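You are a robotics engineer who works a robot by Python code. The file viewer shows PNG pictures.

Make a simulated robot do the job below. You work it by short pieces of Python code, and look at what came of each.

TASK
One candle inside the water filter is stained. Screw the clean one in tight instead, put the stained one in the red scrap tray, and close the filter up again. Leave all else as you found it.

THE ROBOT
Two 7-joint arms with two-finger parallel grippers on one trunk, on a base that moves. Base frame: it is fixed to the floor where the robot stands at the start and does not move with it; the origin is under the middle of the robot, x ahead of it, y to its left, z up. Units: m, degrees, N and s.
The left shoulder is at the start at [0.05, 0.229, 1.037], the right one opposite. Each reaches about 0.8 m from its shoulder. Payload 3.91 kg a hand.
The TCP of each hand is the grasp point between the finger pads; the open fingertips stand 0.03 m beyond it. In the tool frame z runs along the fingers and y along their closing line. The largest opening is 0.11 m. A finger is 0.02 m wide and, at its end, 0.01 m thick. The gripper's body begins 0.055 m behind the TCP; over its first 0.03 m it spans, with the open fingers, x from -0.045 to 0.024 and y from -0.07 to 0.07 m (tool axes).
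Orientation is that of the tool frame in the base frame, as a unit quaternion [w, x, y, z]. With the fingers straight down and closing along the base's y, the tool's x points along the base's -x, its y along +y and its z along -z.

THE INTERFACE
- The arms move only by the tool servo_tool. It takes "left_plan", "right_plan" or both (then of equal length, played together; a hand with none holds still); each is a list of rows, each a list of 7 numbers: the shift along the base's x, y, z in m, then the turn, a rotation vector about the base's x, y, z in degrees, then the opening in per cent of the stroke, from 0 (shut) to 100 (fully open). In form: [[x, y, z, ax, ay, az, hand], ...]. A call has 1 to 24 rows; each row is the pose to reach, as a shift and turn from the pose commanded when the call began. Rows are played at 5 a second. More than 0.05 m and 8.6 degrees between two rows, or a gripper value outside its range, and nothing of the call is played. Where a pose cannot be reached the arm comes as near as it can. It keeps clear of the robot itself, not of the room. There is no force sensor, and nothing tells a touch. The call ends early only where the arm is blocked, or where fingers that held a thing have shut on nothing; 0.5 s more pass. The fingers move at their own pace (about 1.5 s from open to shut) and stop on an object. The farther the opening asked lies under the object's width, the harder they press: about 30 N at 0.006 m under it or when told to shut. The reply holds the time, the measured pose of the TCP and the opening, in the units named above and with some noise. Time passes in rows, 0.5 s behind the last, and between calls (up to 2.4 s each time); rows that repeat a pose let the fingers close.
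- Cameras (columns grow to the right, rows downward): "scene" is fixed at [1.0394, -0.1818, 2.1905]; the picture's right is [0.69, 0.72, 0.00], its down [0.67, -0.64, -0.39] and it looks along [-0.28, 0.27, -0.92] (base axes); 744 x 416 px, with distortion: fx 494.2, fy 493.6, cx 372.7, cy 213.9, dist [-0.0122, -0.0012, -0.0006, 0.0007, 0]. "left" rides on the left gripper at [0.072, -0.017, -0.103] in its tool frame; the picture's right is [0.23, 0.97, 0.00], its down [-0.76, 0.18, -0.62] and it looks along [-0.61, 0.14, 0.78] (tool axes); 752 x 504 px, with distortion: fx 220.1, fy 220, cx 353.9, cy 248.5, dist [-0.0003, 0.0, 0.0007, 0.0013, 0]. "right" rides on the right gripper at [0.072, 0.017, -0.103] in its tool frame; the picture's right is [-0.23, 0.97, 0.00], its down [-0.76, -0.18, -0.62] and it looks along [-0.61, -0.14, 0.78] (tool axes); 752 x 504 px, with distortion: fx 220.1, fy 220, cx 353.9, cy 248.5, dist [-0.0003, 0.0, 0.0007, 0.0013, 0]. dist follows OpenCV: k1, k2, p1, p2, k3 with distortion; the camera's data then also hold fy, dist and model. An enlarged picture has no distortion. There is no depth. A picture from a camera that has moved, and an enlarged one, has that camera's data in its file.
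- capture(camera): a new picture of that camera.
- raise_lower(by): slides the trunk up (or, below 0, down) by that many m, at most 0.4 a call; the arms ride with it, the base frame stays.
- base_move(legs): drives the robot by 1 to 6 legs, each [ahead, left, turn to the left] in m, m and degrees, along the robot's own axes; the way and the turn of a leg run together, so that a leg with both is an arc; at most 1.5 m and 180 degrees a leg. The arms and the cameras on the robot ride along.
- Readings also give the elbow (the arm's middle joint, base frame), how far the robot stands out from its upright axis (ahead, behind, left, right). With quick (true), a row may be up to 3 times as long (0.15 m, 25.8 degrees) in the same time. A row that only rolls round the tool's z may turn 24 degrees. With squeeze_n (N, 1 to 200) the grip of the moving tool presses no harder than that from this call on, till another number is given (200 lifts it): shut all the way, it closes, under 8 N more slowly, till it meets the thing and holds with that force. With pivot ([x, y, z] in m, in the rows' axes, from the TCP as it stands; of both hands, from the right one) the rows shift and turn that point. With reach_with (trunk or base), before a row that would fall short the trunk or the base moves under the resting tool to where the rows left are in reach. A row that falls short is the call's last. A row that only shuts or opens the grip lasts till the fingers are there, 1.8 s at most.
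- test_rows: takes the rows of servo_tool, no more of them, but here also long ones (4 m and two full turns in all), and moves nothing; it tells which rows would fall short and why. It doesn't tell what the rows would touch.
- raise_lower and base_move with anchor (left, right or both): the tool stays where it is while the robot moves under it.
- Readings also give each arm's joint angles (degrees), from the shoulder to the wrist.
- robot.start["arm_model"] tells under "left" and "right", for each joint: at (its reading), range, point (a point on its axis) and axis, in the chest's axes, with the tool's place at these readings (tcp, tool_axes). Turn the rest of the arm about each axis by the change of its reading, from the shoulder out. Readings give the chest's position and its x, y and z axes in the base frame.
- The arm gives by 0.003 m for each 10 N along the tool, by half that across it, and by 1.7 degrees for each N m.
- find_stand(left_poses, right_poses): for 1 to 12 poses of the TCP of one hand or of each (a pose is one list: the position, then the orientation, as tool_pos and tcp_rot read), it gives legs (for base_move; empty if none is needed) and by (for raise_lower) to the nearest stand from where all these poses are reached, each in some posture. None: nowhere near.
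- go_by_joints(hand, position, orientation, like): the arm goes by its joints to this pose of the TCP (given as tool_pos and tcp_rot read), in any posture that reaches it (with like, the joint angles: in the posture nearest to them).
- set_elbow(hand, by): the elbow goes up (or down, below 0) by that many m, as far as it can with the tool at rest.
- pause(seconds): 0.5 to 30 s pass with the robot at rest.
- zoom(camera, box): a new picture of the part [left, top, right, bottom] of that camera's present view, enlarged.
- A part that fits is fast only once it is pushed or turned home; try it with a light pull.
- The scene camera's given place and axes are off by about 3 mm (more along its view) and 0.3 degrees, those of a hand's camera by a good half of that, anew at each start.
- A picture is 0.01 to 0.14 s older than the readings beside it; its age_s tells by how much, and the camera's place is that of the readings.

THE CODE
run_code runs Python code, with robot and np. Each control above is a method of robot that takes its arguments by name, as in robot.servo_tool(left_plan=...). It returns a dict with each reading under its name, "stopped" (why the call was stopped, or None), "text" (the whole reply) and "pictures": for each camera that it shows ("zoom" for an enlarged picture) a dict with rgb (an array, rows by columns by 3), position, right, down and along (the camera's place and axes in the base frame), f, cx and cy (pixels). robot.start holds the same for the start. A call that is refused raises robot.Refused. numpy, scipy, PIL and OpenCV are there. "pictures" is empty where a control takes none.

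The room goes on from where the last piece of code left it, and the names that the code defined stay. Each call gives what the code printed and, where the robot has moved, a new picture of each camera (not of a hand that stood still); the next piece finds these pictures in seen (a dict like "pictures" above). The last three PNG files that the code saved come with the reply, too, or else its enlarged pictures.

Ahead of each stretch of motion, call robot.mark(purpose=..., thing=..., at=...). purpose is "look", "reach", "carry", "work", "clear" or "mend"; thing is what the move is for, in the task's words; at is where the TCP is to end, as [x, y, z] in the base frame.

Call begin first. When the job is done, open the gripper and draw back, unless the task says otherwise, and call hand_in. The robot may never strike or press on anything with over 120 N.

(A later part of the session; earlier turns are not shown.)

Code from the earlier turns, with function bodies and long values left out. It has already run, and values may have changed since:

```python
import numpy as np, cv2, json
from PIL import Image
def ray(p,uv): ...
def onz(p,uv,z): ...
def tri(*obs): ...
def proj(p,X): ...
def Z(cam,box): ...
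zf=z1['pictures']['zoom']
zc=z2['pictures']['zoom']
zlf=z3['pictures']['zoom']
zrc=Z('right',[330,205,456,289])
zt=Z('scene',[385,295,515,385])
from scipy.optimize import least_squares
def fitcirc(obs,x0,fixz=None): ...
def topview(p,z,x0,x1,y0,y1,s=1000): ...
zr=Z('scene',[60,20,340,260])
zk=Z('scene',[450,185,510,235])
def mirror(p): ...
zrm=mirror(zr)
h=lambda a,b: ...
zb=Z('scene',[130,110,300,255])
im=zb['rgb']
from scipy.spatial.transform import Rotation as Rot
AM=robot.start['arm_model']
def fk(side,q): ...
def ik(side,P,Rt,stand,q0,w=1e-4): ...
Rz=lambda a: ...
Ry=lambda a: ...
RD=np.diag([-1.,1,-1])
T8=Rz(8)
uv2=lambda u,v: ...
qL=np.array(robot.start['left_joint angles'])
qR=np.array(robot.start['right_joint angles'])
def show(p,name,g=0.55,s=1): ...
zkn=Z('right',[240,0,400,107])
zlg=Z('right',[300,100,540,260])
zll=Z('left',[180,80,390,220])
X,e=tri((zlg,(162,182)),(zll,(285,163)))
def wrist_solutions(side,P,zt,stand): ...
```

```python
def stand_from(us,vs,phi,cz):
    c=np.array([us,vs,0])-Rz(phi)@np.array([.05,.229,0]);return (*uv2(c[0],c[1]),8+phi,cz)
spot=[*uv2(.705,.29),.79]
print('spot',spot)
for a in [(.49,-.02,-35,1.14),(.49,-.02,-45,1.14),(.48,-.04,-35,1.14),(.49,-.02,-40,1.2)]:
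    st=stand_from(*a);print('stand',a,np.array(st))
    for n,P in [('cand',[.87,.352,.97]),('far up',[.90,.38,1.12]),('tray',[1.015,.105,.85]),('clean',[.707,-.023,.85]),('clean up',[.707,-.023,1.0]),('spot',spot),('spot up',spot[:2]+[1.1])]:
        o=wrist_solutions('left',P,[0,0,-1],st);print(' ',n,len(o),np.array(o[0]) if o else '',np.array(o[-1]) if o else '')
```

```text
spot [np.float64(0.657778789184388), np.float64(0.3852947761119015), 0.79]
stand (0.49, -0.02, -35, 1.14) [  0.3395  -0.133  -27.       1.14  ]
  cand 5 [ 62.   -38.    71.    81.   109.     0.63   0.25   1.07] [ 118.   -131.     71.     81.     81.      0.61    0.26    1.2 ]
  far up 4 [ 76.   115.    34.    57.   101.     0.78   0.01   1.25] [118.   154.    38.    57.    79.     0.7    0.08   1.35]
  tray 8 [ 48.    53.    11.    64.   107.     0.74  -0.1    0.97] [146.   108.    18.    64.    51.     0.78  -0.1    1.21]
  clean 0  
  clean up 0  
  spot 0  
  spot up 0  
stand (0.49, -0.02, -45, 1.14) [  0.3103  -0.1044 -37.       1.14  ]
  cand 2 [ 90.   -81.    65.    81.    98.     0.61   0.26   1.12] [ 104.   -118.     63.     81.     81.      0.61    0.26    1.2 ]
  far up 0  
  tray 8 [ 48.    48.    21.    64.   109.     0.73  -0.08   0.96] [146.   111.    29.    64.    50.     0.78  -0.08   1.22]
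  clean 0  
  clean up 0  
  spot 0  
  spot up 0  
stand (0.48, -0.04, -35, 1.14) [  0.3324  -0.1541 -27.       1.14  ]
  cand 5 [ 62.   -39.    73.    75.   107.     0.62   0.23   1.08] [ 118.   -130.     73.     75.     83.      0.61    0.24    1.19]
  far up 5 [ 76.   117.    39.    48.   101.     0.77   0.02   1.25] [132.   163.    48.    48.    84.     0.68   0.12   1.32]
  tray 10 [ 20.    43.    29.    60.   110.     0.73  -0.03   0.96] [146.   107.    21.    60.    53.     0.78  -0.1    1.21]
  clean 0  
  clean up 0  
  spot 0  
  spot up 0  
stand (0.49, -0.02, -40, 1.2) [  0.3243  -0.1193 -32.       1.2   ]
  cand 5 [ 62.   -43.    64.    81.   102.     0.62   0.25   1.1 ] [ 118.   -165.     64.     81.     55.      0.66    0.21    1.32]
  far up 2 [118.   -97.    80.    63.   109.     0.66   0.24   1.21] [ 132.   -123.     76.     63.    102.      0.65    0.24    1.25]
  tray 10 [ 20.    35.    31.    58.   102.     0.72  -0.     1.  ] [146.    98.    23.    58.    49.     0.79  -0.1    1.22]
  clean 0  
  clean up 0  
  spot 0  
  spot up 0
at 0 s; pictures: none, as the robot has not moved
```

```python
from scipy.optimize import brentq
SH=np.array([.05,.229,0])
def sols(P,stand,zt=(0,0,-1),step=4):
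    x,y,hd,cz=stand;Rc=Rz(hd);c=np.array([x,y,cz])
    zt=Rc.T@np.array(zt,float);W=Rc.T@(np.array(P)-c)-0.19*zt-SH;d=np.linalg.norm(W)
    f=lambda j:np.linalg.norm(fk('left',[0,0,0,j,0,0,0])[2][5]-SH)-d
    if f(10)<0 or f(144)>0: return np.zeros((0,8))
    j4=brentq(f,10,144);pts=fk('left',[0,0,0,j4,0,0,0])[2];w0=pts[5]-SH;e0=pts[3]-SH;fa=pts[5]-pts[4];fa/=np.linalg.norm(fa)
    Ra=Rot.align_vectors([W],[w0])[0];out=[]
    for ps in range(0,360,step):
        R=Rot.from_rotvec(W/d*np.radians(ps))*Ra
        a,b,cc=R.as_euler('YXZ',degrees=True);j1=-a
        j6=np.degrees(np.arccos(R.apply(fa)@zt))
        if -66<j1<170 and b>-23 and 0<cc<147 and j6<115:
            out.append([j1,b,cc,j4,j6,*(T8.T@(Rc@(R.apply(e0)+SH)+c))])
    out=np.array(out).reshape(-1,8);return out[np.argsort(out[:,2])]
def rep(n,P,st):
    o=sols(P,st);fm=lambda r:' '.join('%4.0f'%v for v in r[:5])+' el %.2f %.2f %.2f'%tuple(r[5:])
    print('  %-9s'%n,len(o),*( (fm(o[0]),'|',fm(o[-1])) if len(o) else ()))
for a in [(.49,-.02,-35,1.14),(.49,-.02,-45,1.14),(.46,-.04,-35,1.14),(.46,-.02,-35,1.2),(.46,0,-40,1.2),(.47,-.02,-40,1.25)]:
    st=stand_from(*a);print('stand',a,np.array(st))
    for n,P in [('cand',[.87,.352,.97]),('far up',[.90,.38,1.12]),('tray',[1.015,.105,.85]),('clean',[.707,-.023,.85]),('clean up',[.707,-.023,.92]),('spot',spot),('spot up',spot[:2]+[1.08])]:
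        rep(n,P,st)
```

```text
stand (0.49, -0.02, -35, 1.14) [  0.3395  -0.133  -27.       1.14  ]
  cand      42  -27   69   57   81  113 el 0.63 0.24 1.05 |  167   48  128   81   53 el 0.67 0.15 1.33
  far up    33  100   39   60   57  114 el 0.79 0.02 1.19 |  169   45  133   57   81 el 0.67 0.14 1.34
  tray      46   39   39    1   64  108 el 0.74 0.04 0.97 |  108   17  145   64   52 el 0.78 -0.10 1.21
  clean     0
  clean up  0
  spot      51  -64   32   63  103   84 el 0.41 0.25 1.02 |   88   43  120  103   62 el 0.79 0.04 1.12
  spot up   24   90   41   66  106  113 el 0.80 0.03 1.15 |  169   20   85  106   56 el 0.60 0.05 1.42
stand (0.49, -0.02, -45, 1.14) [  0.3103  -0.1044 -37.       1.14  ]
  cand      38  -42   63   76   81  115 el 0.63 0.24 1.04 |  169   47  112   81   51 el 0.69 0.12 1.33
  far up    28  103   48   58   57  113 el 0.79 0.02 1.19 |  168   43  110   57   79 el 0.69 0.10 1.35
  tray      50   31   50    3   64  104 el 0.74 0.06 0.98 |  111   29  145   64   50 el 0.78 -0.09 1.22
  clean     2  -10   50    0  139  112 el 0.65 0.16 0.94 |  -10   46    2  139  115 el 0.64 0.15 0.93
  clean up  1    2   64    0  143  112 el 0.70 0.16 1.00 |    2   64    0  143  112 el 0.70 0.16 1.00
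  spot      47  -63   22   69  103   87 el 0.41 0.25 1.01 |   67   45  123  103   78 el 0.79 0.01 1.05
  spot up   23  119   41   62  106   91 el 0.78 -0.00 1.25 |  169   22   73  106   57 el 0.62 0.04 1.42
stand (0.46, -0.04, -35, 1.14) [  0.3126  -0.1569 -27.       1.14  ]
  cand      48   -7   70   44   69  114 el 0.63 0.20 1.05 |  169   57  135   69   61 el 0.65 0.16 1.29
  far up    37  102   49   51   38  115 el 0.75 0.05 1.19 |  160   54  146   38   89 el 0.67 0.13 1.29
  tray      45   47   38    1   51  103 el 0.73 0.01 0.99 |  103   23  146   51   58 el 0.76 -0.09 1.19
  clean     0
  clean up  0
  spot      56  -65   39   62   95   80 el 0.41 0.25 1.04 |   94   48  120   95   57 el 0.76 0.04 1.14
  spot up   24   90   43   66   98  114 el 0.76 0.02 1.15 |  167   25   87   98   59 el 0.59 0.05 1.41
stand (0.46, -0.02, -35, 1.2) [  0.3098  -0.1371 -27.       1.2   ]
  cand      58  -10   65   40   73  107 el 0.62 0.22 1.08 |  169   65  140   73   56 el 0.65 0.19 1.31
  far up    40   86   43   58   52  114 el 0.76 0.04 1.19 |  165   57  147   52   79 el 0.66 0.16 1.35
  tray      42   46   33    2   43   94 el 0.72 0.01 1.04 |   91   21  144   43   57 el 0.76 -0.09 1.19
  clean     0
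  clean up  0
  spot      69  -64   42   50   92   69 el 0.43 0.27 1.09 |   97   55  134   92   40 el 0.75 0.10 1.21
  spot up   26   76   38   76  105  114 el 0.76 0.02 1.15 |  167   28   91  105   48 el 0.60 0.08 1.46
stand (0.46, 0, -40, 1.2) [  0.2918  -0.1037 -32.       1.2   ]
  cand      53  -12   61   48   76  112 el 0.63 0.22 1.06 |  169   61  132   76   52 el 0.67 0.19 1.33
  far up    39  -18   87   50   56  114 el 0.67 0.23 1.19 |  168   53  135   56   75 el 0.66 0.16 1.37
  tray      43   45   36    3   42   94 el 0.72 0.02 1.04 |   91   24  145   42   57 el 0.76 -0.07 1.19
  clean     0
  clean up  0
  spot      67  -65   36   52   96   71 el 0.42 0.29 1.09 |   90   52  133   96   47 el 0.76 0.08 1.18
  spot up   26   88   37   77  109  104 el 0.77 0.01 1.20 |  169   26   88  109   46 el 0.60 0.09 1.46
stand (0.47, -0.02, -40, 1.25) [  0.3045  -0.1221 -32.       1.25  ]
  cand      65  -26   61   49   73  100 el 0.61 0.22 1.12 |  152   61  131   73   43 el 0.71 0.14 1.37
  far up    45  -10   77   49   60  115 el 0.67 0.21 1.19 |  169   56  130   60   68 el 0.68 0.16 1.40
  tray      43   41   37    3   39   87 el 0.72 0.01 1.07 |   84   26  147   39   54 el 0.77 -0.08 1.20
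  clean     14  -14   22    2  123  108 el 0.51 0.10 0.97 |   -2  -21   29  123  110 el 0.41 -0.10 0.96
  clean up  0
  spot      63  -66   41   41   86   58 el 0.45 0.27 1.14 |   96   71  147   86   28 el 0.73 0.15 1.24
  spot up   26  135   37   85  108   59 el 0.73 0.03 1.42 |   65   41   88  108  113 el 0.76 0.02 1.16
at 0 s; pictures: none, as the robot has not moved
```

```python
J4=np.arange(10,144.1,1.0);TB=[fk('left',[0,0,0,j,0,0,0])[2] for j in J4]
DD=np.array([np.linalg.norm(p[5]-SH) for p in TB])
def sols(P,stand,zt=(0,0,-1),step=3):
    x,y,hd,cz=stand;Rc=Rz(hd);c=np.array([x,y,cz])
    zt=Rc.T@np.array(zt,float);W=Rc.T@(np.array(P)-c)-0.19*zt-SH;d=np.linalg.norm(W)
    if d>DD[0] or d<DD[-1]: return np.zeros((0,8))
    i=np.argmin(abs(DD-d));j4=J4[i];pts=TB[i];w0=pts[5]-SH;e0=pts[3]-SH;fa=pts[5]-pts[4];fa=fa/np.linalg.norm(fa)
    Ra=Rot.align_vectors([W],[w0])[0]
    R=Rot.from_rotvec(np.outer(np.radians(np.arange(0,360,step)),W/d))*Ra
    e=R.as_euler('YXZ',degrees=True);j6=np.degrees(np.arccos(R.apply(fa)@zt))
    el=((R.apply(e0)+SH)@Rc.T+c)@T8
    out=np.c_[-e[:,0],e[:,1],e[:,2],np.full(len(e),j4),j6,el]
    out=out[(out[:,0]>20)&(out[:,0]<170)&(out[:,1]>-23)&(out[:,2]>0)&(out[:,2]<147)&(j6<115)]
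    return out[np.argsort(out[:,2])]
import warnings;warnings.filterwarnings('ignore')
res=[]
for us in (.42,.45,.48,.51):
  for vs in (-.12,-.06,0,.06,.12,.18):
    for phi in (-20,-30,-40,-50,-60,-70):
      for cz in (1.04,1.1,1.16):
        st=stand_from(us,vs,phi,cz)
        n=[len(sols(P,st)) for P in ([.87,.352,.97],[.89,.37,1.11],[1.015,.105,.85],[.707,-.023,.85],spot,spot[:2]+[1.06])]
        if min(n)>0: res.append((min(n),us,vs,phi,cz,n))
for phi in (-20,-30,-40,-50,-60,-70):
    for r in sorted([r for r in res if r[3]==phi],reverse=True)[:5]: print(r)
```

```text
(6, 0.48, -0.12, -30, 1.16, [60, 55, 62, 6, 48, 34])
(18, 0.48, -0.12, -40, 1.16, [53, 51, 68, 18, 40, 31])
(6, 0.45, -0.06, -40, 1.16, [55, 53, 60, 6, 46, 33])
(6, 0.45, -0.06, -40, 1.1, [50, 51, 62, 6, 46, 30])
(3, 0.48, -0.06, -40, 1.16, [49, 43, 65, 3, 45, 32])
(3, 0.48, -0.06, -40, 1.1, [45, 41, 62, 3, 43, 30])
(27, 0.48, -0.12, -50, 1.16, [47, 41, 65, 44, 30, 27])
(18, 0.45, -0.06, -50, 1.1, [44, 42, 69, 18, 41, 28])
(15, 0.45, -0.06, -50, 1.16, [49, 43, 66, 15, 40, 30])
(14, 0.48, -0.06, -50, 1.1, [40, 34, 71, 14, 38, 28])
(11, 0.48, -0.06, -50, 1.16, [45, 37, 73, 11, 38, 30])
(27, 0.45, -0.06, -60, 1.16, [43, 35, 71, 46, 30, 27])
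(26, 0.48, -0.06, -60, 1.16, [40, 32, 62, 29, 30, 26])
(25, 0.48, -0.06, -60, 1.1, [36, 27, 67, 35, 31, 25])
(25, 0.45, -0.06, -60, 1.1, [38, 28, 79, 49, 33, 25])
(24, 0.42, 0, -60, 1.1, [42, 36, 61, 24, 39, 28])
(29, 0.42, 0.06, -70, 1.1, [38, 29, 56, 39, 38, 29])
(27, 0.45, 0, -70, 1.16, [38, 30, 64, 40, 31, 27])
(26, 0.48, 0, -70, 1.1, [33, 26, 75, 32, 31, 26])
(25, 0.45, 0, -70, 1.1, [34, 25, 71, 51, 32, 26])
(24, 0.42, 0, -70, 1.1, [36, 24, 67, 51, 33, 26])
at 0 s; pictures: none, as the robot has not moved
```

```python
def sols2(P,stand,zt=(0,0,-1),step=15):
    x,y,hd,cz=stand;Rc=Rz(hd);c=np.array([x,y,cz])
    zt=Rc.T@np.array(zt,float);W=Rc.T@(np.array(P)-c)-0.19*zt-SH;d=np.linalg.norm(W)
    if d>DD[0] or d<DD[-1]: return np.zeros((0,9))
    i=np.argmin(abs(DD-d));j4=J4[i];pts=TB[i];w0=pts[5]-SH;e0=pts[3]-SH;fa=pts[5]-pts[4];fa=fa/np.linalg.norm(fa)
    Ra=Rot.align_vectors([W/d,[0,0,-1]],[w0/np.linalg.norm(w0),e0/np.linalg.norm(e0)],weights=[1e6,1])[0]
    ps=np.arange(-180,180,step)
    R=Rot.from_rotvec(np.outer(np.radians(ps),W/d))*Ra
    e=R.as_euler('YXZ',degrees=True);j6=np.degrees(np.arccos(R.apply(fa)@zt))
    el=((R.apply(e0)+SH)@Rc.T+c)@T8
    out=np.c_[-e[:,0],e[:,1],e[:,2],np.full(len(e),j4),j6,el,ps]
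    return out[(out[:,0]>-66)&(out[:,0]<170)&(out[:,1]>-23)&(abs(out[:,2])<147)&(j6<115)]
def rep2(n,P,st):
    o=sols2(P,st);s=''.join(('#' if p in o[:,8] else '.') for p in np.arange(-180,180,15))
    print('  %-9s'%n,s[:12],s[12:],'j4',o[0,3] if len(o) else None,'max elbow v',o[:,6].max().round(2) if len(o) else None)
for a in [(.48,.03,-15,1.16),(.47,.0,-20,1.16),(.47,.03,-15,1.22),(.48,-.02,-15,1.22)]:
    st=stand_from(*a);print('stand',a,np.array(st))
    for n,P in [('cand',[.87,.352,.97]),('knob',[.87,.352,1.06]),('far up',[.90,.38,1.12]),('tray up',[1.015,.105,.97]),('tray',[1.015,.105,.85]),('clean',[.707,-.023,.85]),('clean up',[.707,-.023,.95]),('spot',spot),('spot up',spot[:2]+[1.08])]:
        rep2(n,P,st)
print(sols2([.87,.352,.97],stand_from(.48,.03,-15,1.16)).round(2))
```

```text
stand (0.48, 0.03, -15, 1.16) [ 0.3936 -0.1247 -7.      1.16  ]
  cand      .########... ....###..... j4 86.0 max elbow v 0.31
  knob      .#######.... .....##..... j4 83.0 max elbow v 0.3
  far up    .#######.... .....###.... j4 65.0 max elbow v 0.28
  tray up   ...#######.. ...#######.. j4 62.0 max elbow v 0.13
  tray      ...######### ##########.. j4 56.0 max elbow v 0.12
  clean     ............ ....######.. j4 131.0 max elbow v 0.18
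  clean up  ............ .....#####.. j4 136.0 max elbow v 0.17
  spot      ###########. ..#####....# j4 109.0 max elbow v 0.32
  spot up   .#######.... ............ j4 115.0 max elbow v 0.07
stand (0.47, 0.0, -20, 1.16) [  0.3689  -0.1482 -12.       1.16  ]
  cand      #########... ....###..... j4 79.0 max elbow v 0.28
  knob      ########.... .....##..... j4 76.0 max elbow v 0.27
  far up    ########.... .....##..... j4 56.0 max elbow v 0.24
  tray up   ..########.. ...#######.. j4 59.0 max elbow v 0.11
  tray      ...######### ##########.. j4 53.0 max elbow v 0.1
  clean     ............ ....#####... j4 132.0 max elbow v 0.18
  clean up  ............ .....####... j4 138.0 max elbow v 0.18
  spot      ############ .######....# j4 102.0 max elbow v 0.29
  spot up   .#######.... ............ j4 108.0 max elbow v 0.06
stand (0.47, 0.03, -15, 1.22) [ 0.3837 -0.1261 -7.      1.22  ]
  cand      .#########.. ...#####.... j4 82.0 max elbow v 0.3
  knob      .########... ....###..... j4 83.0 max elbow v 0.3
  far up    .########... ....####.... j4 67.0 max elbow v 0.28
  tray up   ...######### ##########.. j4 56.0 max elbow v 0.12
  tray      ...######### ##########.. j4 43.0 max elbow v 0.09
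  clean     ............ ..#######... j4 123.0 max elbow v 0.18
  clean up  ............ ....######.. j4 132.0 max elbow v 0.18
  spot      ...######### ########..#. j4 99.0 max elbow v 0.33
  spot up   ########.... ............ j4 117.0 max elbow v 0.14
stand (0.48, -0.02, -15, 1.22) [ 0.4006 -0.1742 -7.      1.22  ]
  cand      .#########.. ...#####.... j4 78.0 max elbow v 0.26
  knob      #########... ....###..... j4 79.0 max elbow v 0.26
  far up    .########... ....####.... j4 61.0 max elbow v 0.24
  tray up   ...######### .#########.. j4 62.0 max elbow v 0.11
  tray      ...######### ##########.. j4 50.0 max elbow v 0.08
  clean     ............ ..#######... j4 129.0 max elbow v 0.18
  clean up  ............ ....#####... j4 139.0 max elbow v 0.18
  spot      ..########## ########...# j4 92.0 max elbow v 0.28
  spot up   ########.... ............ j4 109.0 max elbow v 0.12
[[ 133.57   19.82  142.24   86.     48.03    0.72    0.09    1.35 -165.  ]
 [ 126.52   12.38  133.05   86.     53.16    0.74    0.04    1.33 -150.  ]
 [ 118.52    6.16  123.2    86.     60.69    0.76    0.01    1.3  -135.  ]
 [ 109.61    1.44  112.64   86.     69.75    0.77   -0.02    1.26 -120.  ]
 [ 100.01   -1.52  101.49   86.     79.68    0.78   -0.04    1.21 -105.  ]
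 [  90.     -2.53   89.99   86.     90.01    0.78   -0.04    1.16  -90.  ]
 [  79.99   -1.52   78.49   86.    100.33    0.78   -0.04    1.11  -75.  ]
 [  70.38    1.44   67.34   86.    110.26    0.77   -0.02    1.06  -60.  ]
 [  30.77   67.01   -9.74   86.    110.25    0.63    0.28    1.06   60.  ]
 [  42.12   76.46  -31.7    86.    100.32    0.62    0.3     1.11   75.  ]
 [  90.03   81.81  -90.04   86.     89.99    0.62    0.31    1.16   90.  ]]
at 0 s; pictures: none, as the robot has not moved
```

```python
def brief(r):
    global last
    last=r
    for k in ('stopped','clock','left_tool_pos','left_tcp_rot','left_finger_gap','left_joint angles','left_elbow','right_tool_pos','robot x, y, heading','chest position','stands out'):
        if k in r: print(k,r[k])
robot.mark(purpose='reach',thing='lid of the water filter',at=[0.858,0.253,1.251])
r=robot.base_move(legs=[[0.415,-0.122,0]]);brief(r);print(r['text'])
```

```text
stopped stopped in leg 1: the robot was blocked (the scanner: something stands in the base's way); the commanded pose is now the measured one
clock 7.1
left_tool_pos [0.8288, 0.2615, 1.2529]
left_tcp_rot [0.001, -0.001, 1.0, 0.0]
left_finger_gap 0.11
left_joint angles [149.5, -3.0, 126.5, 44.6, -151.3, -115.2, -35.6]
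left_elbow [0.6089, 0.1144, 1.2968]
right_tool_pos [0.8076, -0.1277, 1.1817]
robot x, y, heading [0.391, -0.1136, 0.0]
chest position [0.39, -0.1144, 1.0378]
stands out [0.486, 0.295, 0.445, 0.315]
clock: 7.1
left_tool_pos: [0.8288, 0.2615, 1.2529]
left_tcp_rot: [0.001, -0.001, 1.0, 0.0]
left_finger_gap: 0.11
left_joint angles: [149.5, -3.0, 126.5, 44.6, -151.3, -115.2, -35.6]
left_elbow: [0.6089, 0.1144, 1.2968]
right_tool_pos: [0.8076, -0.1277, 1.1817]
right_tcp_rot: [0.0, 0.0, 1.0, 0.0]
right_finger_gap: 0.11
right_joint angles: [129.2, 7.5, -84.2, 63.2, -57.4, 115.2, -114.7]
right_elbow: [0.6809, -0.363, 1.2328]
trunk travel left (down, up): [-0.257, 0.246]
robot x, y, heading: [0.391, -0.1136, 0.0]
stands out: [0.486, 0.295, 0.445, 0.315]
chest position: [0.39, -0.1144, 1.0378]
chest axes: [[1.0, 0.0014, 0.0], [-0.0014, 1.0, 0.0], [0.0, 0.0, 1.0]]
stopped in leg 1: the robot was blocked (the scanner: something stands in the base's way); the commanded pose is now the measured one
at 7 s; pictures: scene, right, left
```

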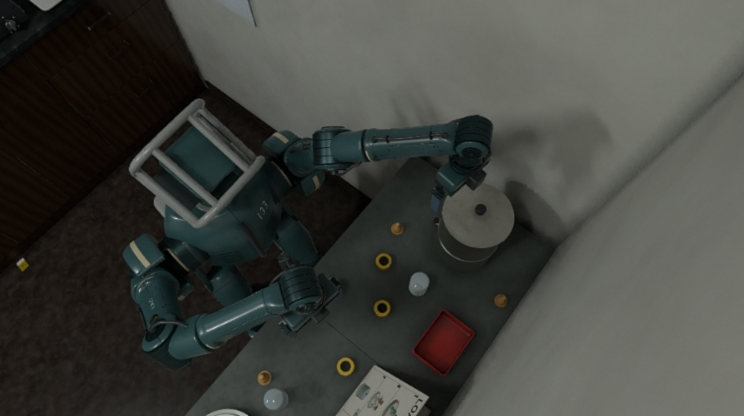

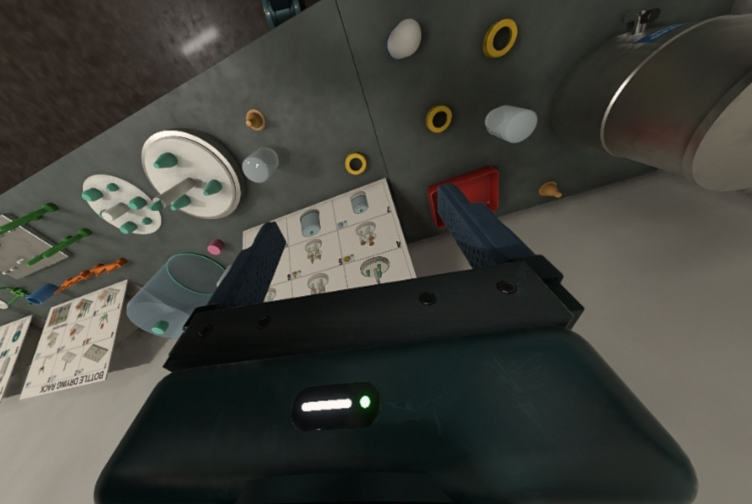

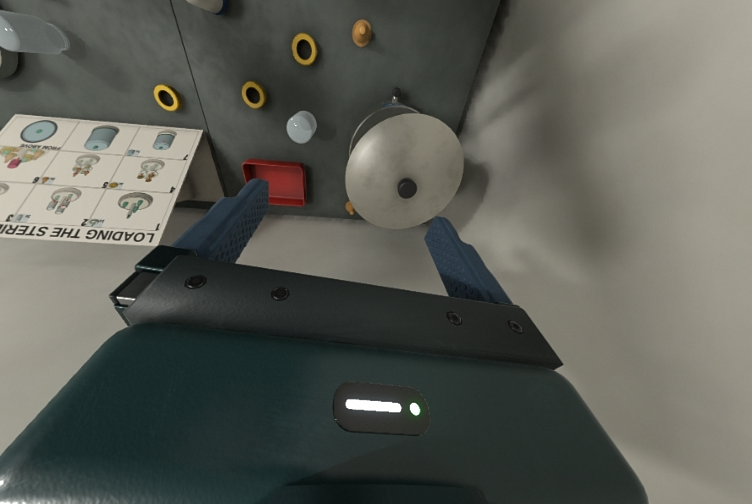

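```python
S1=dict(seen)
zk2=Z('left',[340,145,466,229]);show(zk2,'a.png',.7)
zc2=Z('right',[342,0,468,84]);show(zc2,'b.png',.7)
zf2=Z('right',[530,0,752,200]);show(zf2,'c.png',.7)
for cz in (1.16,1.2,1.24):
    st=(.39,-.114,0,cz);print(cz)
    for n,P in [('cand',[.87,.352,.97]),('knob',[.87,.352,1.06]),('far up',[.90,.38,1.12]),('tray up',[1.0,.105,.97]),('tray',[1.0,.105,.85]),('clean',[.707,-.023,.85]),('clean up',[.707,-.023,.95]),('spot',spot),('spot up',spot[:2]+[1.08])]:
        rep2(n,P,st)
```

```text
1.16
  cand      ..#######... ....####.... j4 81.0 max elbow v 0.31
  knob      .#######.... .....###.... j4 78.0 max elbow v 0.31
  far up    .#######.... .....####... j4 59.0 max elbow v 0.28
  tray up   ...#.....##. ..########.. j4 55.0 max elbow v 0.13
  tray      ...##...#### ##########.. j4 48.0 max elbow v 0.11
  clean     ............ ....######.. j4 124.0 max elbow v 0.18
  clean up  ............ .....######. j4 128.0 max elbow v 0.18
  spot      ..#########. ..######.#.. j4 108.0 max elbow v 0.36
  spot up   ########.... ............ j4 114.0 max elbow v 0.13
1.2
  cand      ..########.. ...######... j4 80.0 max elbow v 0.31
  knob      ..#######... ....####.... j4 80.0 max elbow v 0.31
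  far up    .#######.... .....####... j4 63.0 max elbow v 0.29
  tray up   ...#.....### ##########.. j4 54.0 max elbow v 0.13
  tray      ...######### ##########.. j4 43.0 max elbow v 0.1
  clean     ............ ...#######.. j4 120.0 max elbow v 0.18
  clean up  ............ ....#######. j4 127.0 max elbow v 0.18
  spot      ...######### ########.... j4 103.0 max elbow v 0.36
  spot up   ########.... ............ j4 117.0 max elbow v 0.14
1.24
  cand      ..########.. ...######... j4 79.0 max elbow v 0.31
  knob      ..#######... ....####.... j4 81.0 max elbow v 0.31
  far up    ..#######... ....#####... j4 65.0 max elbow v 0.29
  tray up   ...##...#### ##########.. j4 52.0 max elbow v 0.12
  tray      ...######### ##########.. j4 34.0 max elbow v 0.08
  clean     ...........# .#########.. j4 115.0 max elbow v 0.18
  clean up  ............ ....######.. j4 125.0 max elbow v 0.18
  spot      ...######### #########... j4 97.0 max elbow v 0.36
  spot up   ########.... .....#...... j4 118.0 max elbow v 0.36
at 7 s; pictures: a.png, b.png, c.png
```

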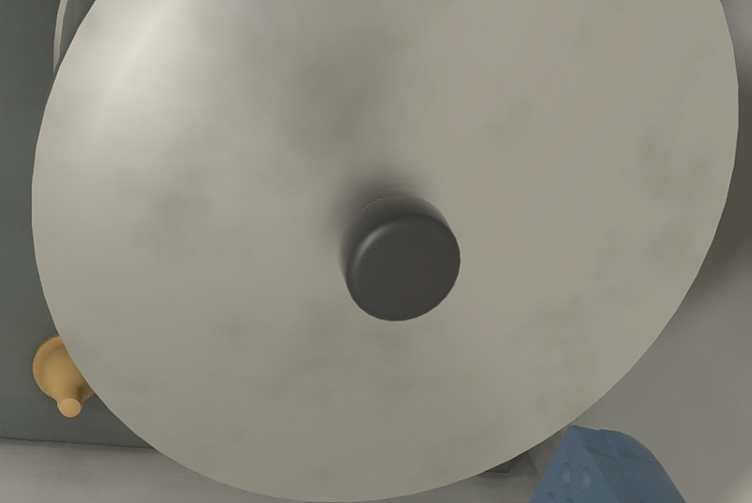

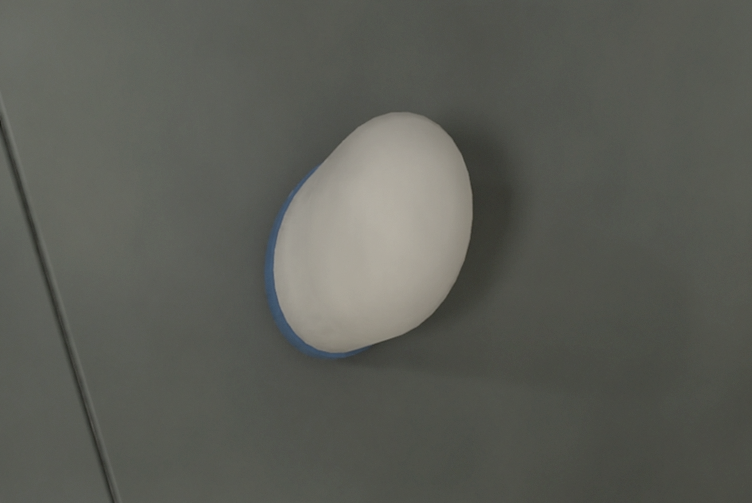

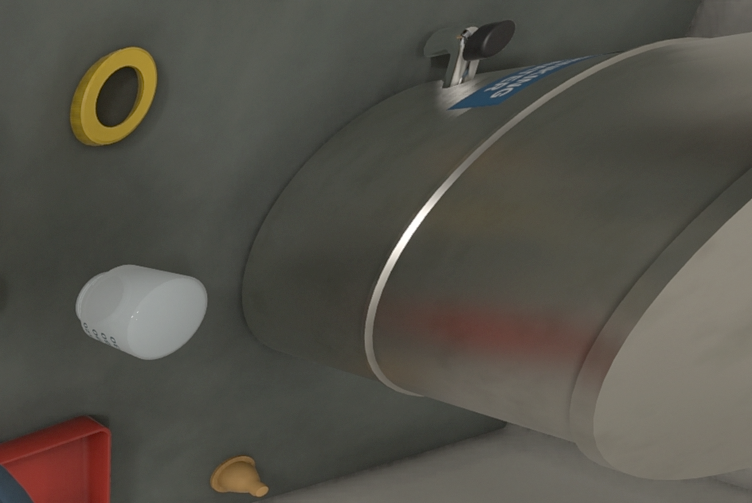

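```python
print('knob top',tri((zk2,(403,266)),(zk,(380,199))))
print('knob circ',fitcirc([(zk2,[(346,275),(360,307),(395,321),(435,306),(460,262),(447,226)]),(zk,[(334,196),(348,166),(378,155),(412,168),(426,200)])],[.87,.35,1.05,.014]))
lidobs=[(zk2,[(75,0),(45,100),(32,200),(55,320),(110,412),(190,470),(340,502),(480,473),(570,424),(660,322),(720,215),(738,110),(722,5)]),
 (zf,[(259,160),(280,103),(330,66),(375,59),(440,72),(490,118),(508,180),(490,240),(450,276),(395,288),(330,272),(280,228)]),
 (zf2,[(750,199),(690,255),(630,332),(600,390),(594,425),(610,462),(670,480),(740,462)])]
print('lid',fitcirc(lidobs,[.87,.35,1.02,.09]),fitcirc([lidobs[0],lidobs[2]],[.87,.35,1.02,.09]))
for z in (1.0,1.005,1.01): print('skirt',fitcirc([(zf2,[(750,168),(690,225),(620,305),(580,368),(570,415)])],[.87,.35,1.02,.09],z))
print('teat far',tri((zk2,(69,407)),(zf2,(261,490)),(zt,(622,11))))
print('bottle top',tri((zf2,(167,317)),(zc,(648,188))))
print('tap knob',tri((zf2,(495,37)),(zlf,(357,207))),'spout',tri((zf2,(440,30)),(zlf,(363,160))))
print('table z',tri((zrc,(26,66)),(zlg,(108,362)),(zc,(58,244))), fitcirc([(zlf,[(240,238),(270,203),(320,182),(400,183),(460,208),(500,250)]),(zf2,[(400,93),(330,140),(270,212),(243,280),(250,328)])],[.88,.33,.77,.09]))
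zt2=Z('left',[210,100,336,215]);show(zt2,'a.png',.7)
zs2=Z('left',[330,0,540,140]);show(zs2,'b.png',.7)
print('table left edge',[T8.T@onz(S1['left'],uv,.765) for uv in [(498,2),(475,80),(462,125)]], T8.T@onz(zll,(719,311),.765))
```

```text
knob top (array([0.8695, 0.3531, 1.0502]), [0.0022, 0.0022])
knob circ (array([0.8697, 0.353 , 1.0514, 0.014 ]), np.float64(0.0016894019592388484))
lid (array([0.8697, 0.3537, 1.0115, 0.0932]), np.float64(0.0028016143080091143)) (array([0.8695, 0.3506, 1.0126, 0.0926]), np.float64(0.0013216265989196094))
skirt (array([0.8737, 0.3561, 1.    , 0.0938]), np.float64(0.0004440336433435256))
skirt (array([0.8712, 0.3479, 1.005 , 0.0921]), np.float64(0.00043621889947614384))
skirt (array([0.8688, 0.3397, 1.01  , 0.0905]), np.float64(0.00042840415744330954))
teat far (array([1.0628, 0.3106, 0.8013]), [0.0018, 0.0023, 0.004])
bottle top (array([0.8698, 0.1597, 0.8513]), [0.003, 0.003])
tap knob (array([0.7698, 0.336 , 0.8135]), [0.001, 0.001]) spout (array([0.7614, 0.3335, 0.7792]), [0.0018, 0.0018])
table z (array([ 0.6238, -0.1156,  0.7672]), [0.0015, 0.0017, 0.0023]) (array([0.8732, 0.3527, 0.7626, 0.0875]), np.float64(0.0006801437699554708))
table left edge [array([0.66  , 0.3862, 0.765 ]), array([0.7722, 0.3936, 0.765 ]), array([0.8569, 0.3998, 0.765 ])] [0.5987 0.3925 0.765 ]
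at 7 s; pictures: a.png, b.png
```

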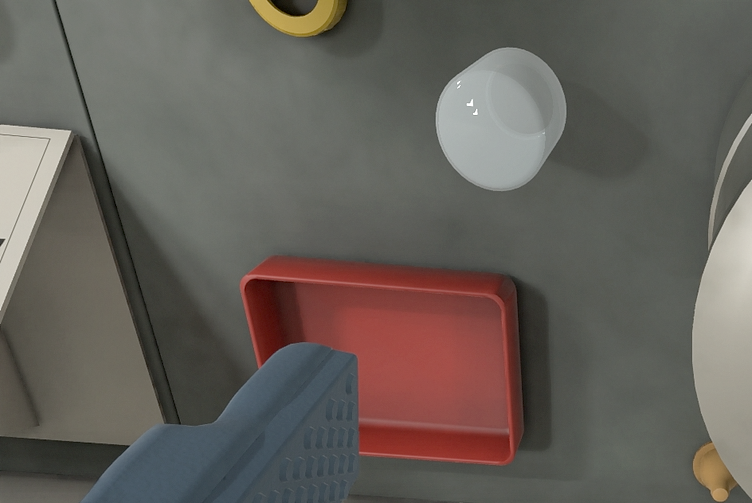

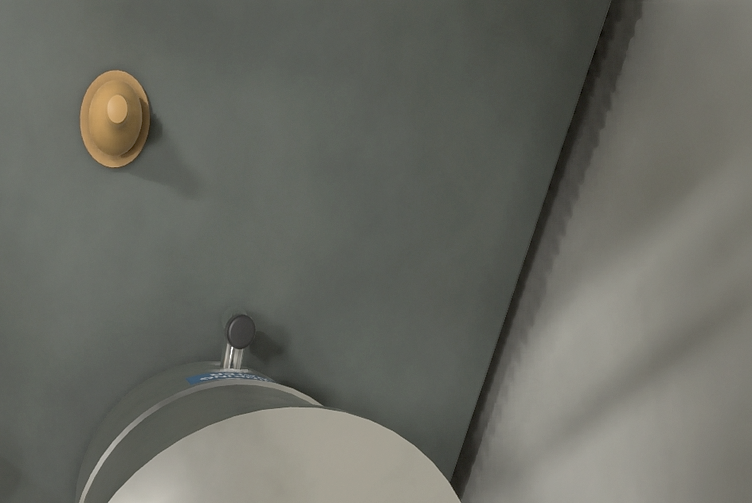

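```python
robot.mark(purpose='reach',thing='lid of the water filter',at=[0.871,0.352,1.105])
r=robot.raise_lower(by=0.19,anchor='left');brief(r)
def Rq(q): return Rot.from_quat([q[1],q[2],q[3],q[0]]).as_matrix()
cur={'p':np.array(r['left_tool_pos']),'R':Rq(r['left_tcp_rot']),'g':100.}
def yaw_of(R): return np.degrees(np.arctan2(-R[1,0],-R[0,0]))
def mkrows(wps,step=0.04,rstep=8.0,ease=True):
    # wps: list of (pos,yaw or None,grip or None); smooth path from the commanded pose
    y0=cur.get('yaw',yaw_of(cur['R']))
    K=[np.r_[cur['p'],y0,cur['g']]]
    for p,y,g in wps: K.append(np.r_[p,K[-1][3] if y is None else y,K[-1][4] if g is None else g])
    K=np.array(K);d=np.diff(K,axis=0)
    c=np.maximum(np.maximum(np.linalg.norm(d[:,:3],axis=1)/step,abs(d[:,3])/rstep),1e-3);s=np.r_[0,np.cumsum(c)]
    n=int(np.ceil(s[-1]));w=np.ones(n)
    if ease and n>1: w=np.r_[.5,np.ones(n-1),.5]
    t=np.cumsum(w)/w.sum()*s[-1]
    return np.stack([np.interp(t,s,K[:,i]) for i in range(5)],1)
def torows(A):
    return [[*map(float,a[:3]-cur['p']),*map(float,Rot.from_matrix(Rz(a[3])@RD@cur['R'].T).as_rotvec(degrees=True)),float(a[4])] for a in A]
def play(A,quiet=False,**kw):
    A=np.array(A,float)
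    for i in range(0,len(A),24):
        B=A[i:i+24];r=robot.servo_tool(left_plan=torows(B),**kw)
        if r['stopped'] or 'short' in r['text']:
            print('!!',r['text']);R=Rq(r['left_tcp_rot']);cur.update(p=np.array(r['left_tool_pos']),R=R,g=B[-1,4],yaw=yaw_of(R));globals()['last']=r;return r
        cur.update(p=B[-1,:3].copy(),R=Rz(B[-1,3])@RD,g=B[-1,4],yaw=B[-1,3])
    globals()['last']=r
    if not quiet: print('t',r['clock'],'cmd',cur['p'],cur['yaw'],'pos',r['left_tool_pos'],'yaw %.1f'%yaw_of(Rq(r['left_tcp_rot'])),'z-axis',Rq(r['left_tcp_rot'])[:,2],'gap',r['left_finger_gap'],'q',r['left_joint angles'],'elbow uv',T8.T@np.array(r['left_elbow']),'chest',r['chest position'])
    return r
def test(A): 
    A=np.array(A,float);idx=np.unique(np.linspace(0,len(A)-1,min(24,len(A))).round().astype(int))
    t=robot.test_rows(left_plan=torows(A[idx]))['text'];print(t);return 'every row is in reach' in t
A=mkrows([([0.865,0.34,1.16],0,70),([0.871,0.352,1.105],0,55)],step=0.03)
if not r['stopped'] and test(A): r=play(A)
```

```text
stopped None
clock 10.5
left_tool_pos [0.8287, 0.2612, 1.2512]
left_tcp_rot [0.001, 0.0, 1.0, 0.0]
left_finger_gap 0.11
left_joint angles [147.2, -14.7, 131.2, 88.1, -146.2, -80.2, -46.8]
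left_elbow [0.6171, 0.051, 1.4738]
right_tool_pos [0.8063, -0.1297, 1.3712]
robot x, y, heading [0.391, -0.1136, 0.0]
chest position [0.3901, -0.1142, 1.2268]
stands out [0.486, 0.295, 0.445, 0.315]
every row is in reach
t 12.6 cmd [0.871 0.352 1.105] 0.0 pos [0.8698, 0.3523, 1.1054] yaw -0.0 z-axis [-0.002  0.    -1.   ] gap 0.06 q [122.5, -2.8, 124.0, 78.9, -130.8, -70.4, -58.6] elbow uv [0.7176 0.0164 1.3854] chest [0.3901, -0.1143, 1.2265]
at 13 s; pictures: scene, right, left
```

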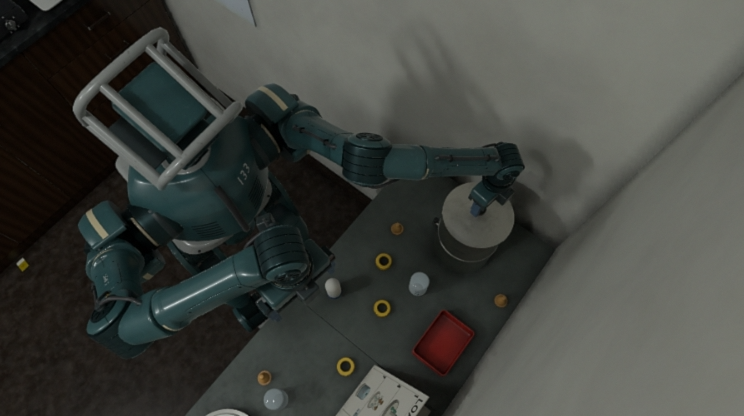

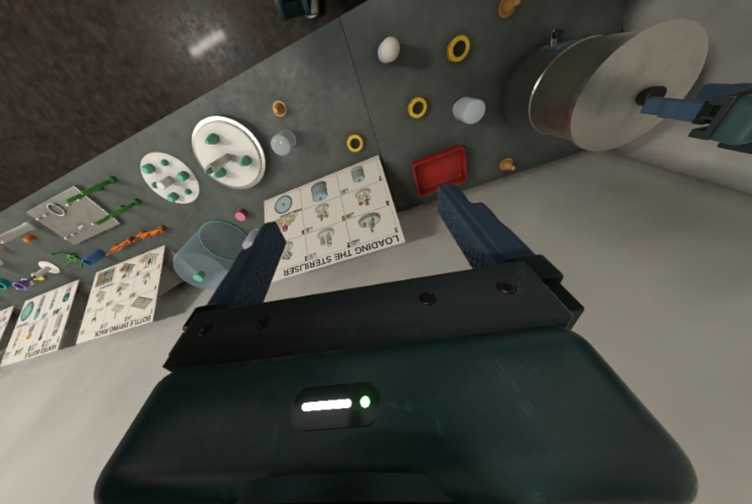

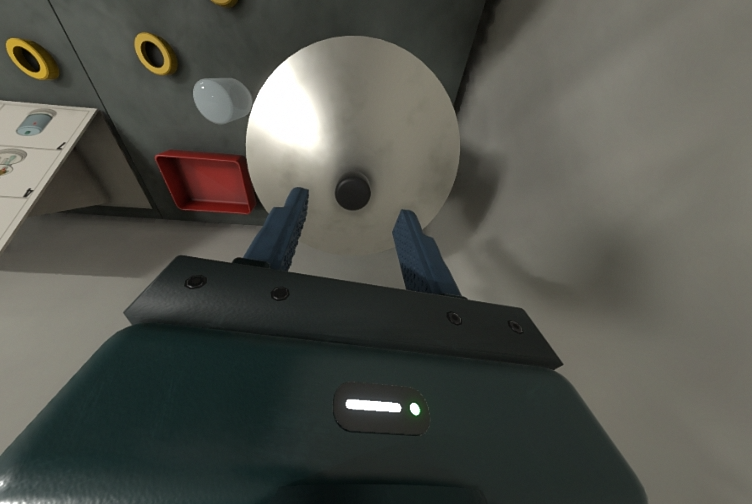

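```python
S2=dict(seen)
zk3=Z('left',[290,145,416,229]);show(zk3,'a.png',.55)
zk4=Z('right',[590,55,716,139]);show(zk4,'b.png',.55)
```

```text
at 13 s; pictures: a.png, b.png
```

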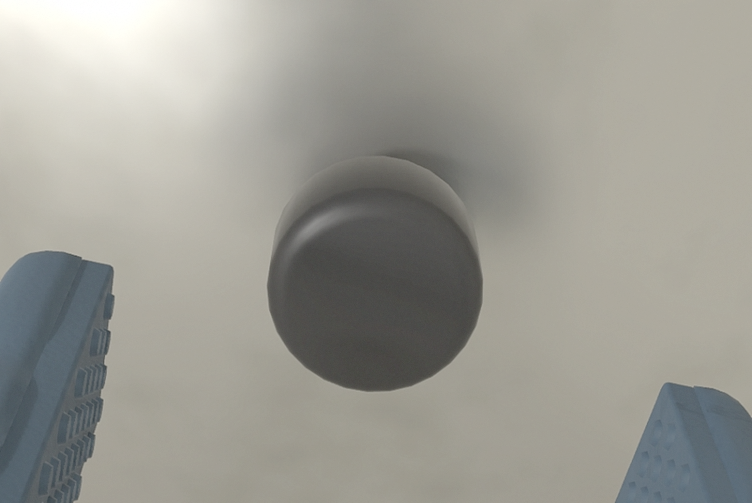

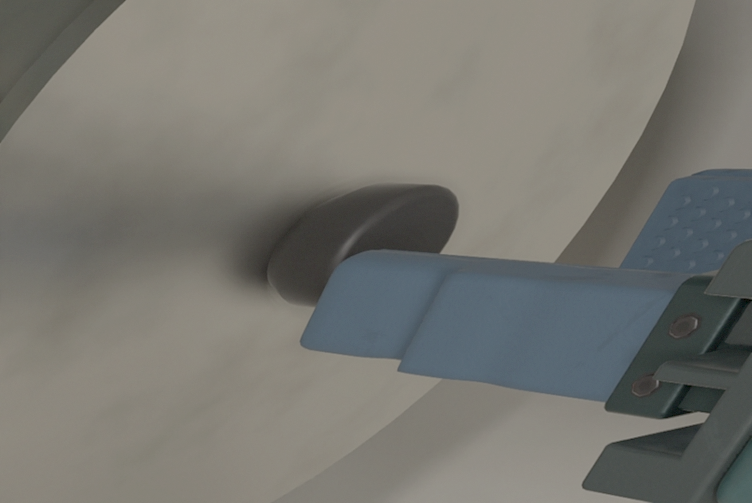

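```python
print('top',fitcirc([(zk2,[(346,275),(360,307),(395,321),(435,306),(460,262)]),(zk3,[(267,290),(285,347),(325,380),(375,391),(430,378),(468,339),(482,290)]),(zk4,[(440,185),(458,203),(448,238)])],[.87,.35,1.05,.014]))
print('top L',fitcirc([(zk2,[(346,275),(360,307),(395,321),(435,306),(460,262)]),(zk3,[(267,290),(285,347),(325,380),(375,391),(430,378),(468,339),(482,290)])],[.87,.35,1.05,.014]))
print('foot',fitcirc([(zk2,[(345,230),(365,204),(395,195),(428,202)]),(zk3,[(280,220),(305,182),(345,160),(375,155),(420,166),(460,198),(474,230)]),(zk4,[(310,210),(280,238),(267,272),(280,297)])],[.87,.35,1.03,.014]))
print('lid edge',fitcirc([lidobs[0],(S2['left'],[(246,140),(262,85),(300,48),(355,36),(410,53),(446,92),(460,145),(445,203),(350,255),(258,195)])],[.87,.35,1.02,.09]))
print('finger tips',onz(zk3,(113,265),1.0754),onz(zk3,(665,383),1.0754))
```

```text
top (array([0.872 , 0.3524, 1.045 , 0.0139]), np.float64(0.00045514282318001966))
top L (array([0.8701, 0.3517, 1.0488, 0.0139]), np.float64(0.00020498358529224625))
foot (array([0.8721, 0.3526, 1.0288, 0.0136]), np.float64(0.0004825199483028321))
lid edge (array([0.8703, 0.3514, 1.0106, 0.0935]), np.float64(0.0009192999825966087))
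finger tips [0.8613 0.3212 1.0754] [0.8612 0.3837 1.0754]
at 13 s; pictures: none, as the robot has not moved
```

```python
KN=np.array([0.8715,0.3518,1.061])
robot.mark(purpose='reach',thing='lid of the water filter',at=KN.tolist())
A=mkrows([(KN,0,42)],step=0.02)
A=np.vstack([A,[*KN,0,0]])
r=play(A,squeeze_n=30);lid_grasp=r
if not r['stopped'] and 0.022<r['left_finger_gap']<0.03:
    robot.mark(purpose='carry',thing='lid of the water filter',at=[0.648,0.384,0.825])
    r=play(mkrows([(KN+[0,0,0.035],0,0)],step=0.015))
    LS=np.r_[uv2(.695,.29),0.84];print(LS)
    test(mkrows([([0.70,0.378,1.096],0,0),([0.66,0.383,1.07],0,0),([LS[0],LS[1],1.0],0,0),(LS,0,0)],step=0.035))
    zz=Z('right',[560,10,740,150]);show(zz,'a.png')
```

```text
t 14.5 cmd [0.8715 0.3518 1.061 ] 0.0 pos [0.8703, 0.3524, 1.0626] yaw -0.0 z-axis [-0.002  0.    -1.   ] gap 0.0267 q [118.2, -2.4, 125.7, 80.0, -127.4, -66.0, -60.2] elbow uv [0.7297 0.0172 1.3615] chest [0.3902, -0.1142, 1.2264]
t 15.7 cmd [0.8715 0.3518 1.096 ] 0.0 pos [0.8711, 0.3513, 1.0992] yaw -0.0 z-axis [-0.002  0.    -1.   ] gap 0.0267 q [121.7, -3.0, 124.2, 79.1, -130.0, -69.8, -58.8] elbow uv [0.7187 0.0153 1.3806] chest [0.3902, -0.1142, 1.2264]
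[0.6479 0.3839 0.84  ]
every row is in reach
at 16 s; pictures: scene, left, a.png
```

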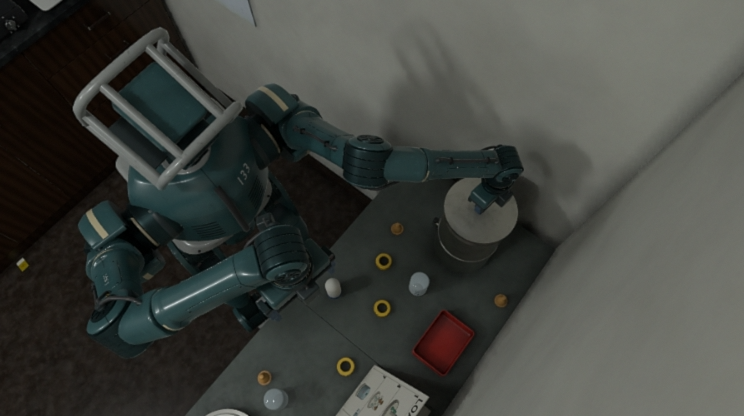

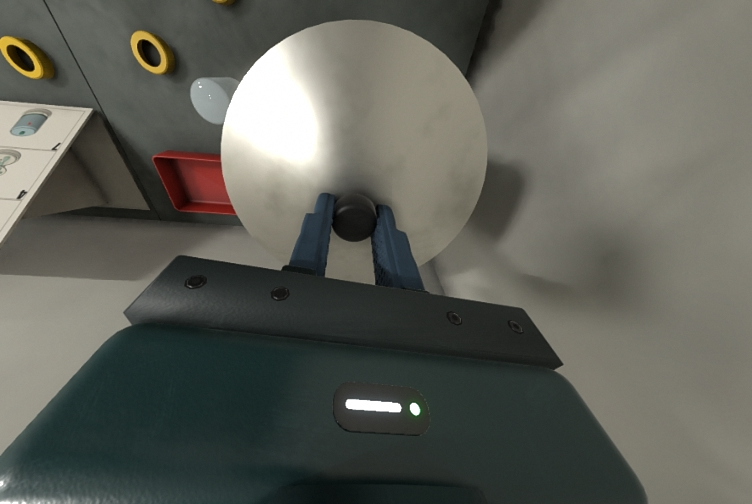

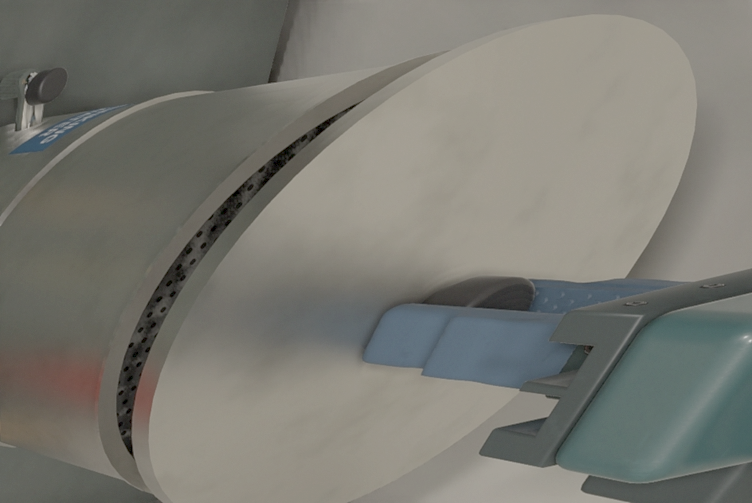

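```python
lid_held=seen['left'];lid_held_r=last
r=play(mkrows([([0.80,0.362,1.105],0,0),([0.70,0.378,1.096],0,0),([0.66,0.383,1.07],0,0),([LS[0],LS[1],1.0],0,0),([LS[0],LS[1],0.885],0,0)],step=0.035))
zs=Z('scene',[435,178,525,252]);show(zs,'a.png')
zsr=Z('right',[560,10,740,160]);show(zsr,'b.png')
zz=Z('scene',[360,130,500,260]);show(zz,'c.png')
```

```text
t 18.7 cmd [0.6479 0.3839 0.885 ] 0.0 pos [0.647, 0.3838, 0.8866] yaw -0.0 z-axis [-0.002  0.    -1.   ] gap 0.0267 q [122.7, 29.0, 141.5, 112.7, -111.1, -19.9, -111.7] elbow uv [0.7044 0.1768 1.3562] chest [0.3912, -0.1148, 1.2243]
at 19 s; pictures: scene, left, a.png, b.png, c.png
```

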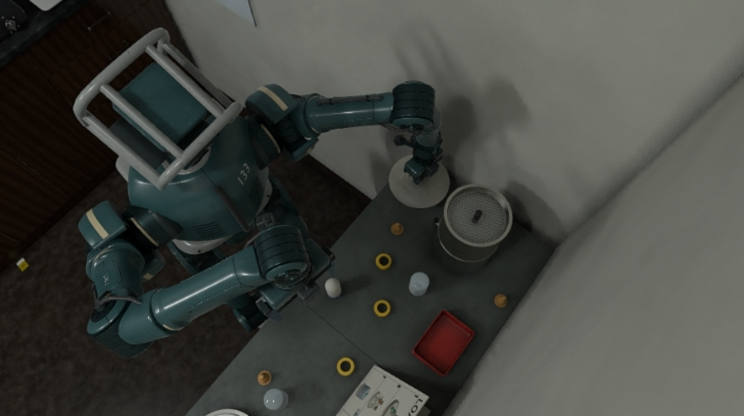

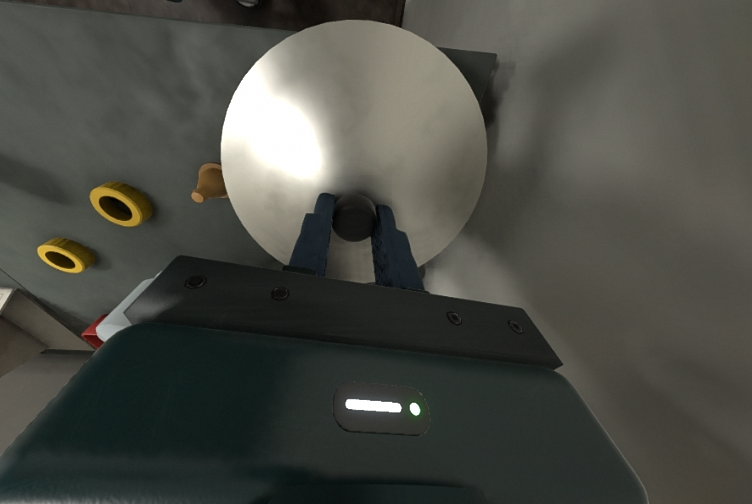

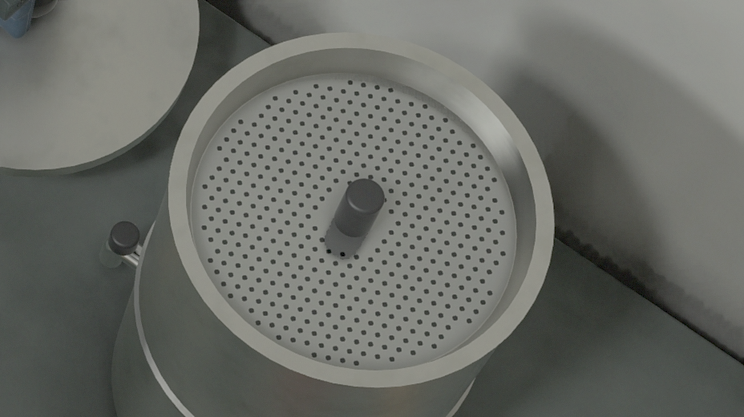

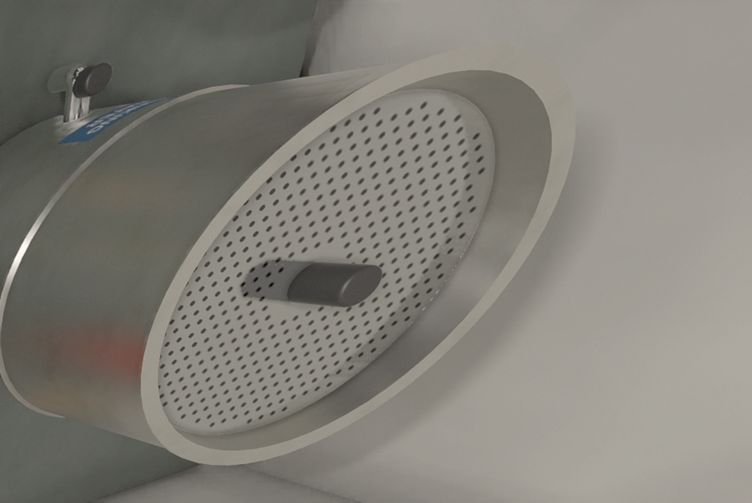

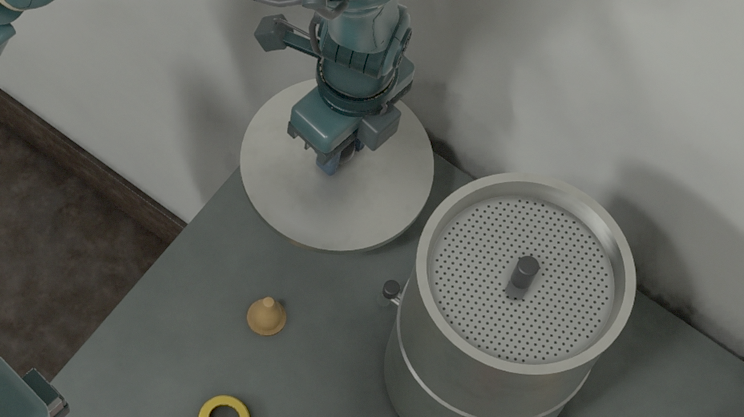

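```python
print('rim outer',fitcirc([(zs,[(168,195),(190,113),(250,56),(340,33),(430,50),(510,110),(554,220),(525,315),(470,365),(380,388),(280,362),(205,293)]),(zsr,[(141,390),(160,305),(220,205),(300,130),(400,68),(500,45),(560,70),(576,125),(545,230),(470,330),(370,410),(230,465),(165,447)])],[.87,.35,1.0,.09]))
print('rim inner',fitcirc([(zs,[(187,195),(208,120),(260,70),(340,48),(425,64),(497,120),(536,220),(510,302),(460,350),(380,371),(290,348),(222,283)]),(zsr,[(158,380),(175,305),(232,212),(310,142),(400,88),(480,69),(535,88),(553,140),(525,232),(455,318),(360,398),(235,451),(180,435)])],[.87,.35,1.0,.08]))
print('disc',fitcirc([(zs,[(192,205),(215,135),(270,90),(340,73),(420,90),(490,150),(516,230)]),(zsr,[(440,88),(480,108),(496,155),(470,245),(410,322),(320,395),(220,433)])],[.87,.35,.97,.08]))
print('post top',tri((zs,(365,195)),(zsr,(361,285))),'foot',tri((zs,(353,222)),(zsr,(308,282))))
# same fit with the right camera alone, radius from the lid picture
print('lid edge, right cam',fitcirc([(zf2,lidobs[2][1])],[.87,.35,1.0,.09],1.0106))
print(proj(S2['right'],[[.648,.384,.83],[.648,.29,.83]]))
zz=Z('scene',[385,165,455,215]);show(zz,'a.png')
```

```text
rim outer (array([0.8706, 0.3587, 1.0022, 0.0888]), np.float64(0.0026063624712721663))
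rim inner (array([0.8704, 0.3602, 0.9994, 0.0804]), np.float64(0.0028575834223509753))
disc (array([0.8713, 0.3597, 0.9799, 0.0781]), np.float64(0.0021963436145406084))
post top (array([0.8704, 0.3571, 1.0161]), [0.0031, 0.0031]) foot (array([0.8711, 0.356 , 0.9884]), [0.0025, 0.0025])
lid edge, right cam (array([0.8731, 0.3496, 1.0106, 0.089 ]), np.float64(0.0011598810932157686))
[[622.0705 -71.3786]
 [561.6911 -51.3922]]
at 19 s; pictures: a.png
```

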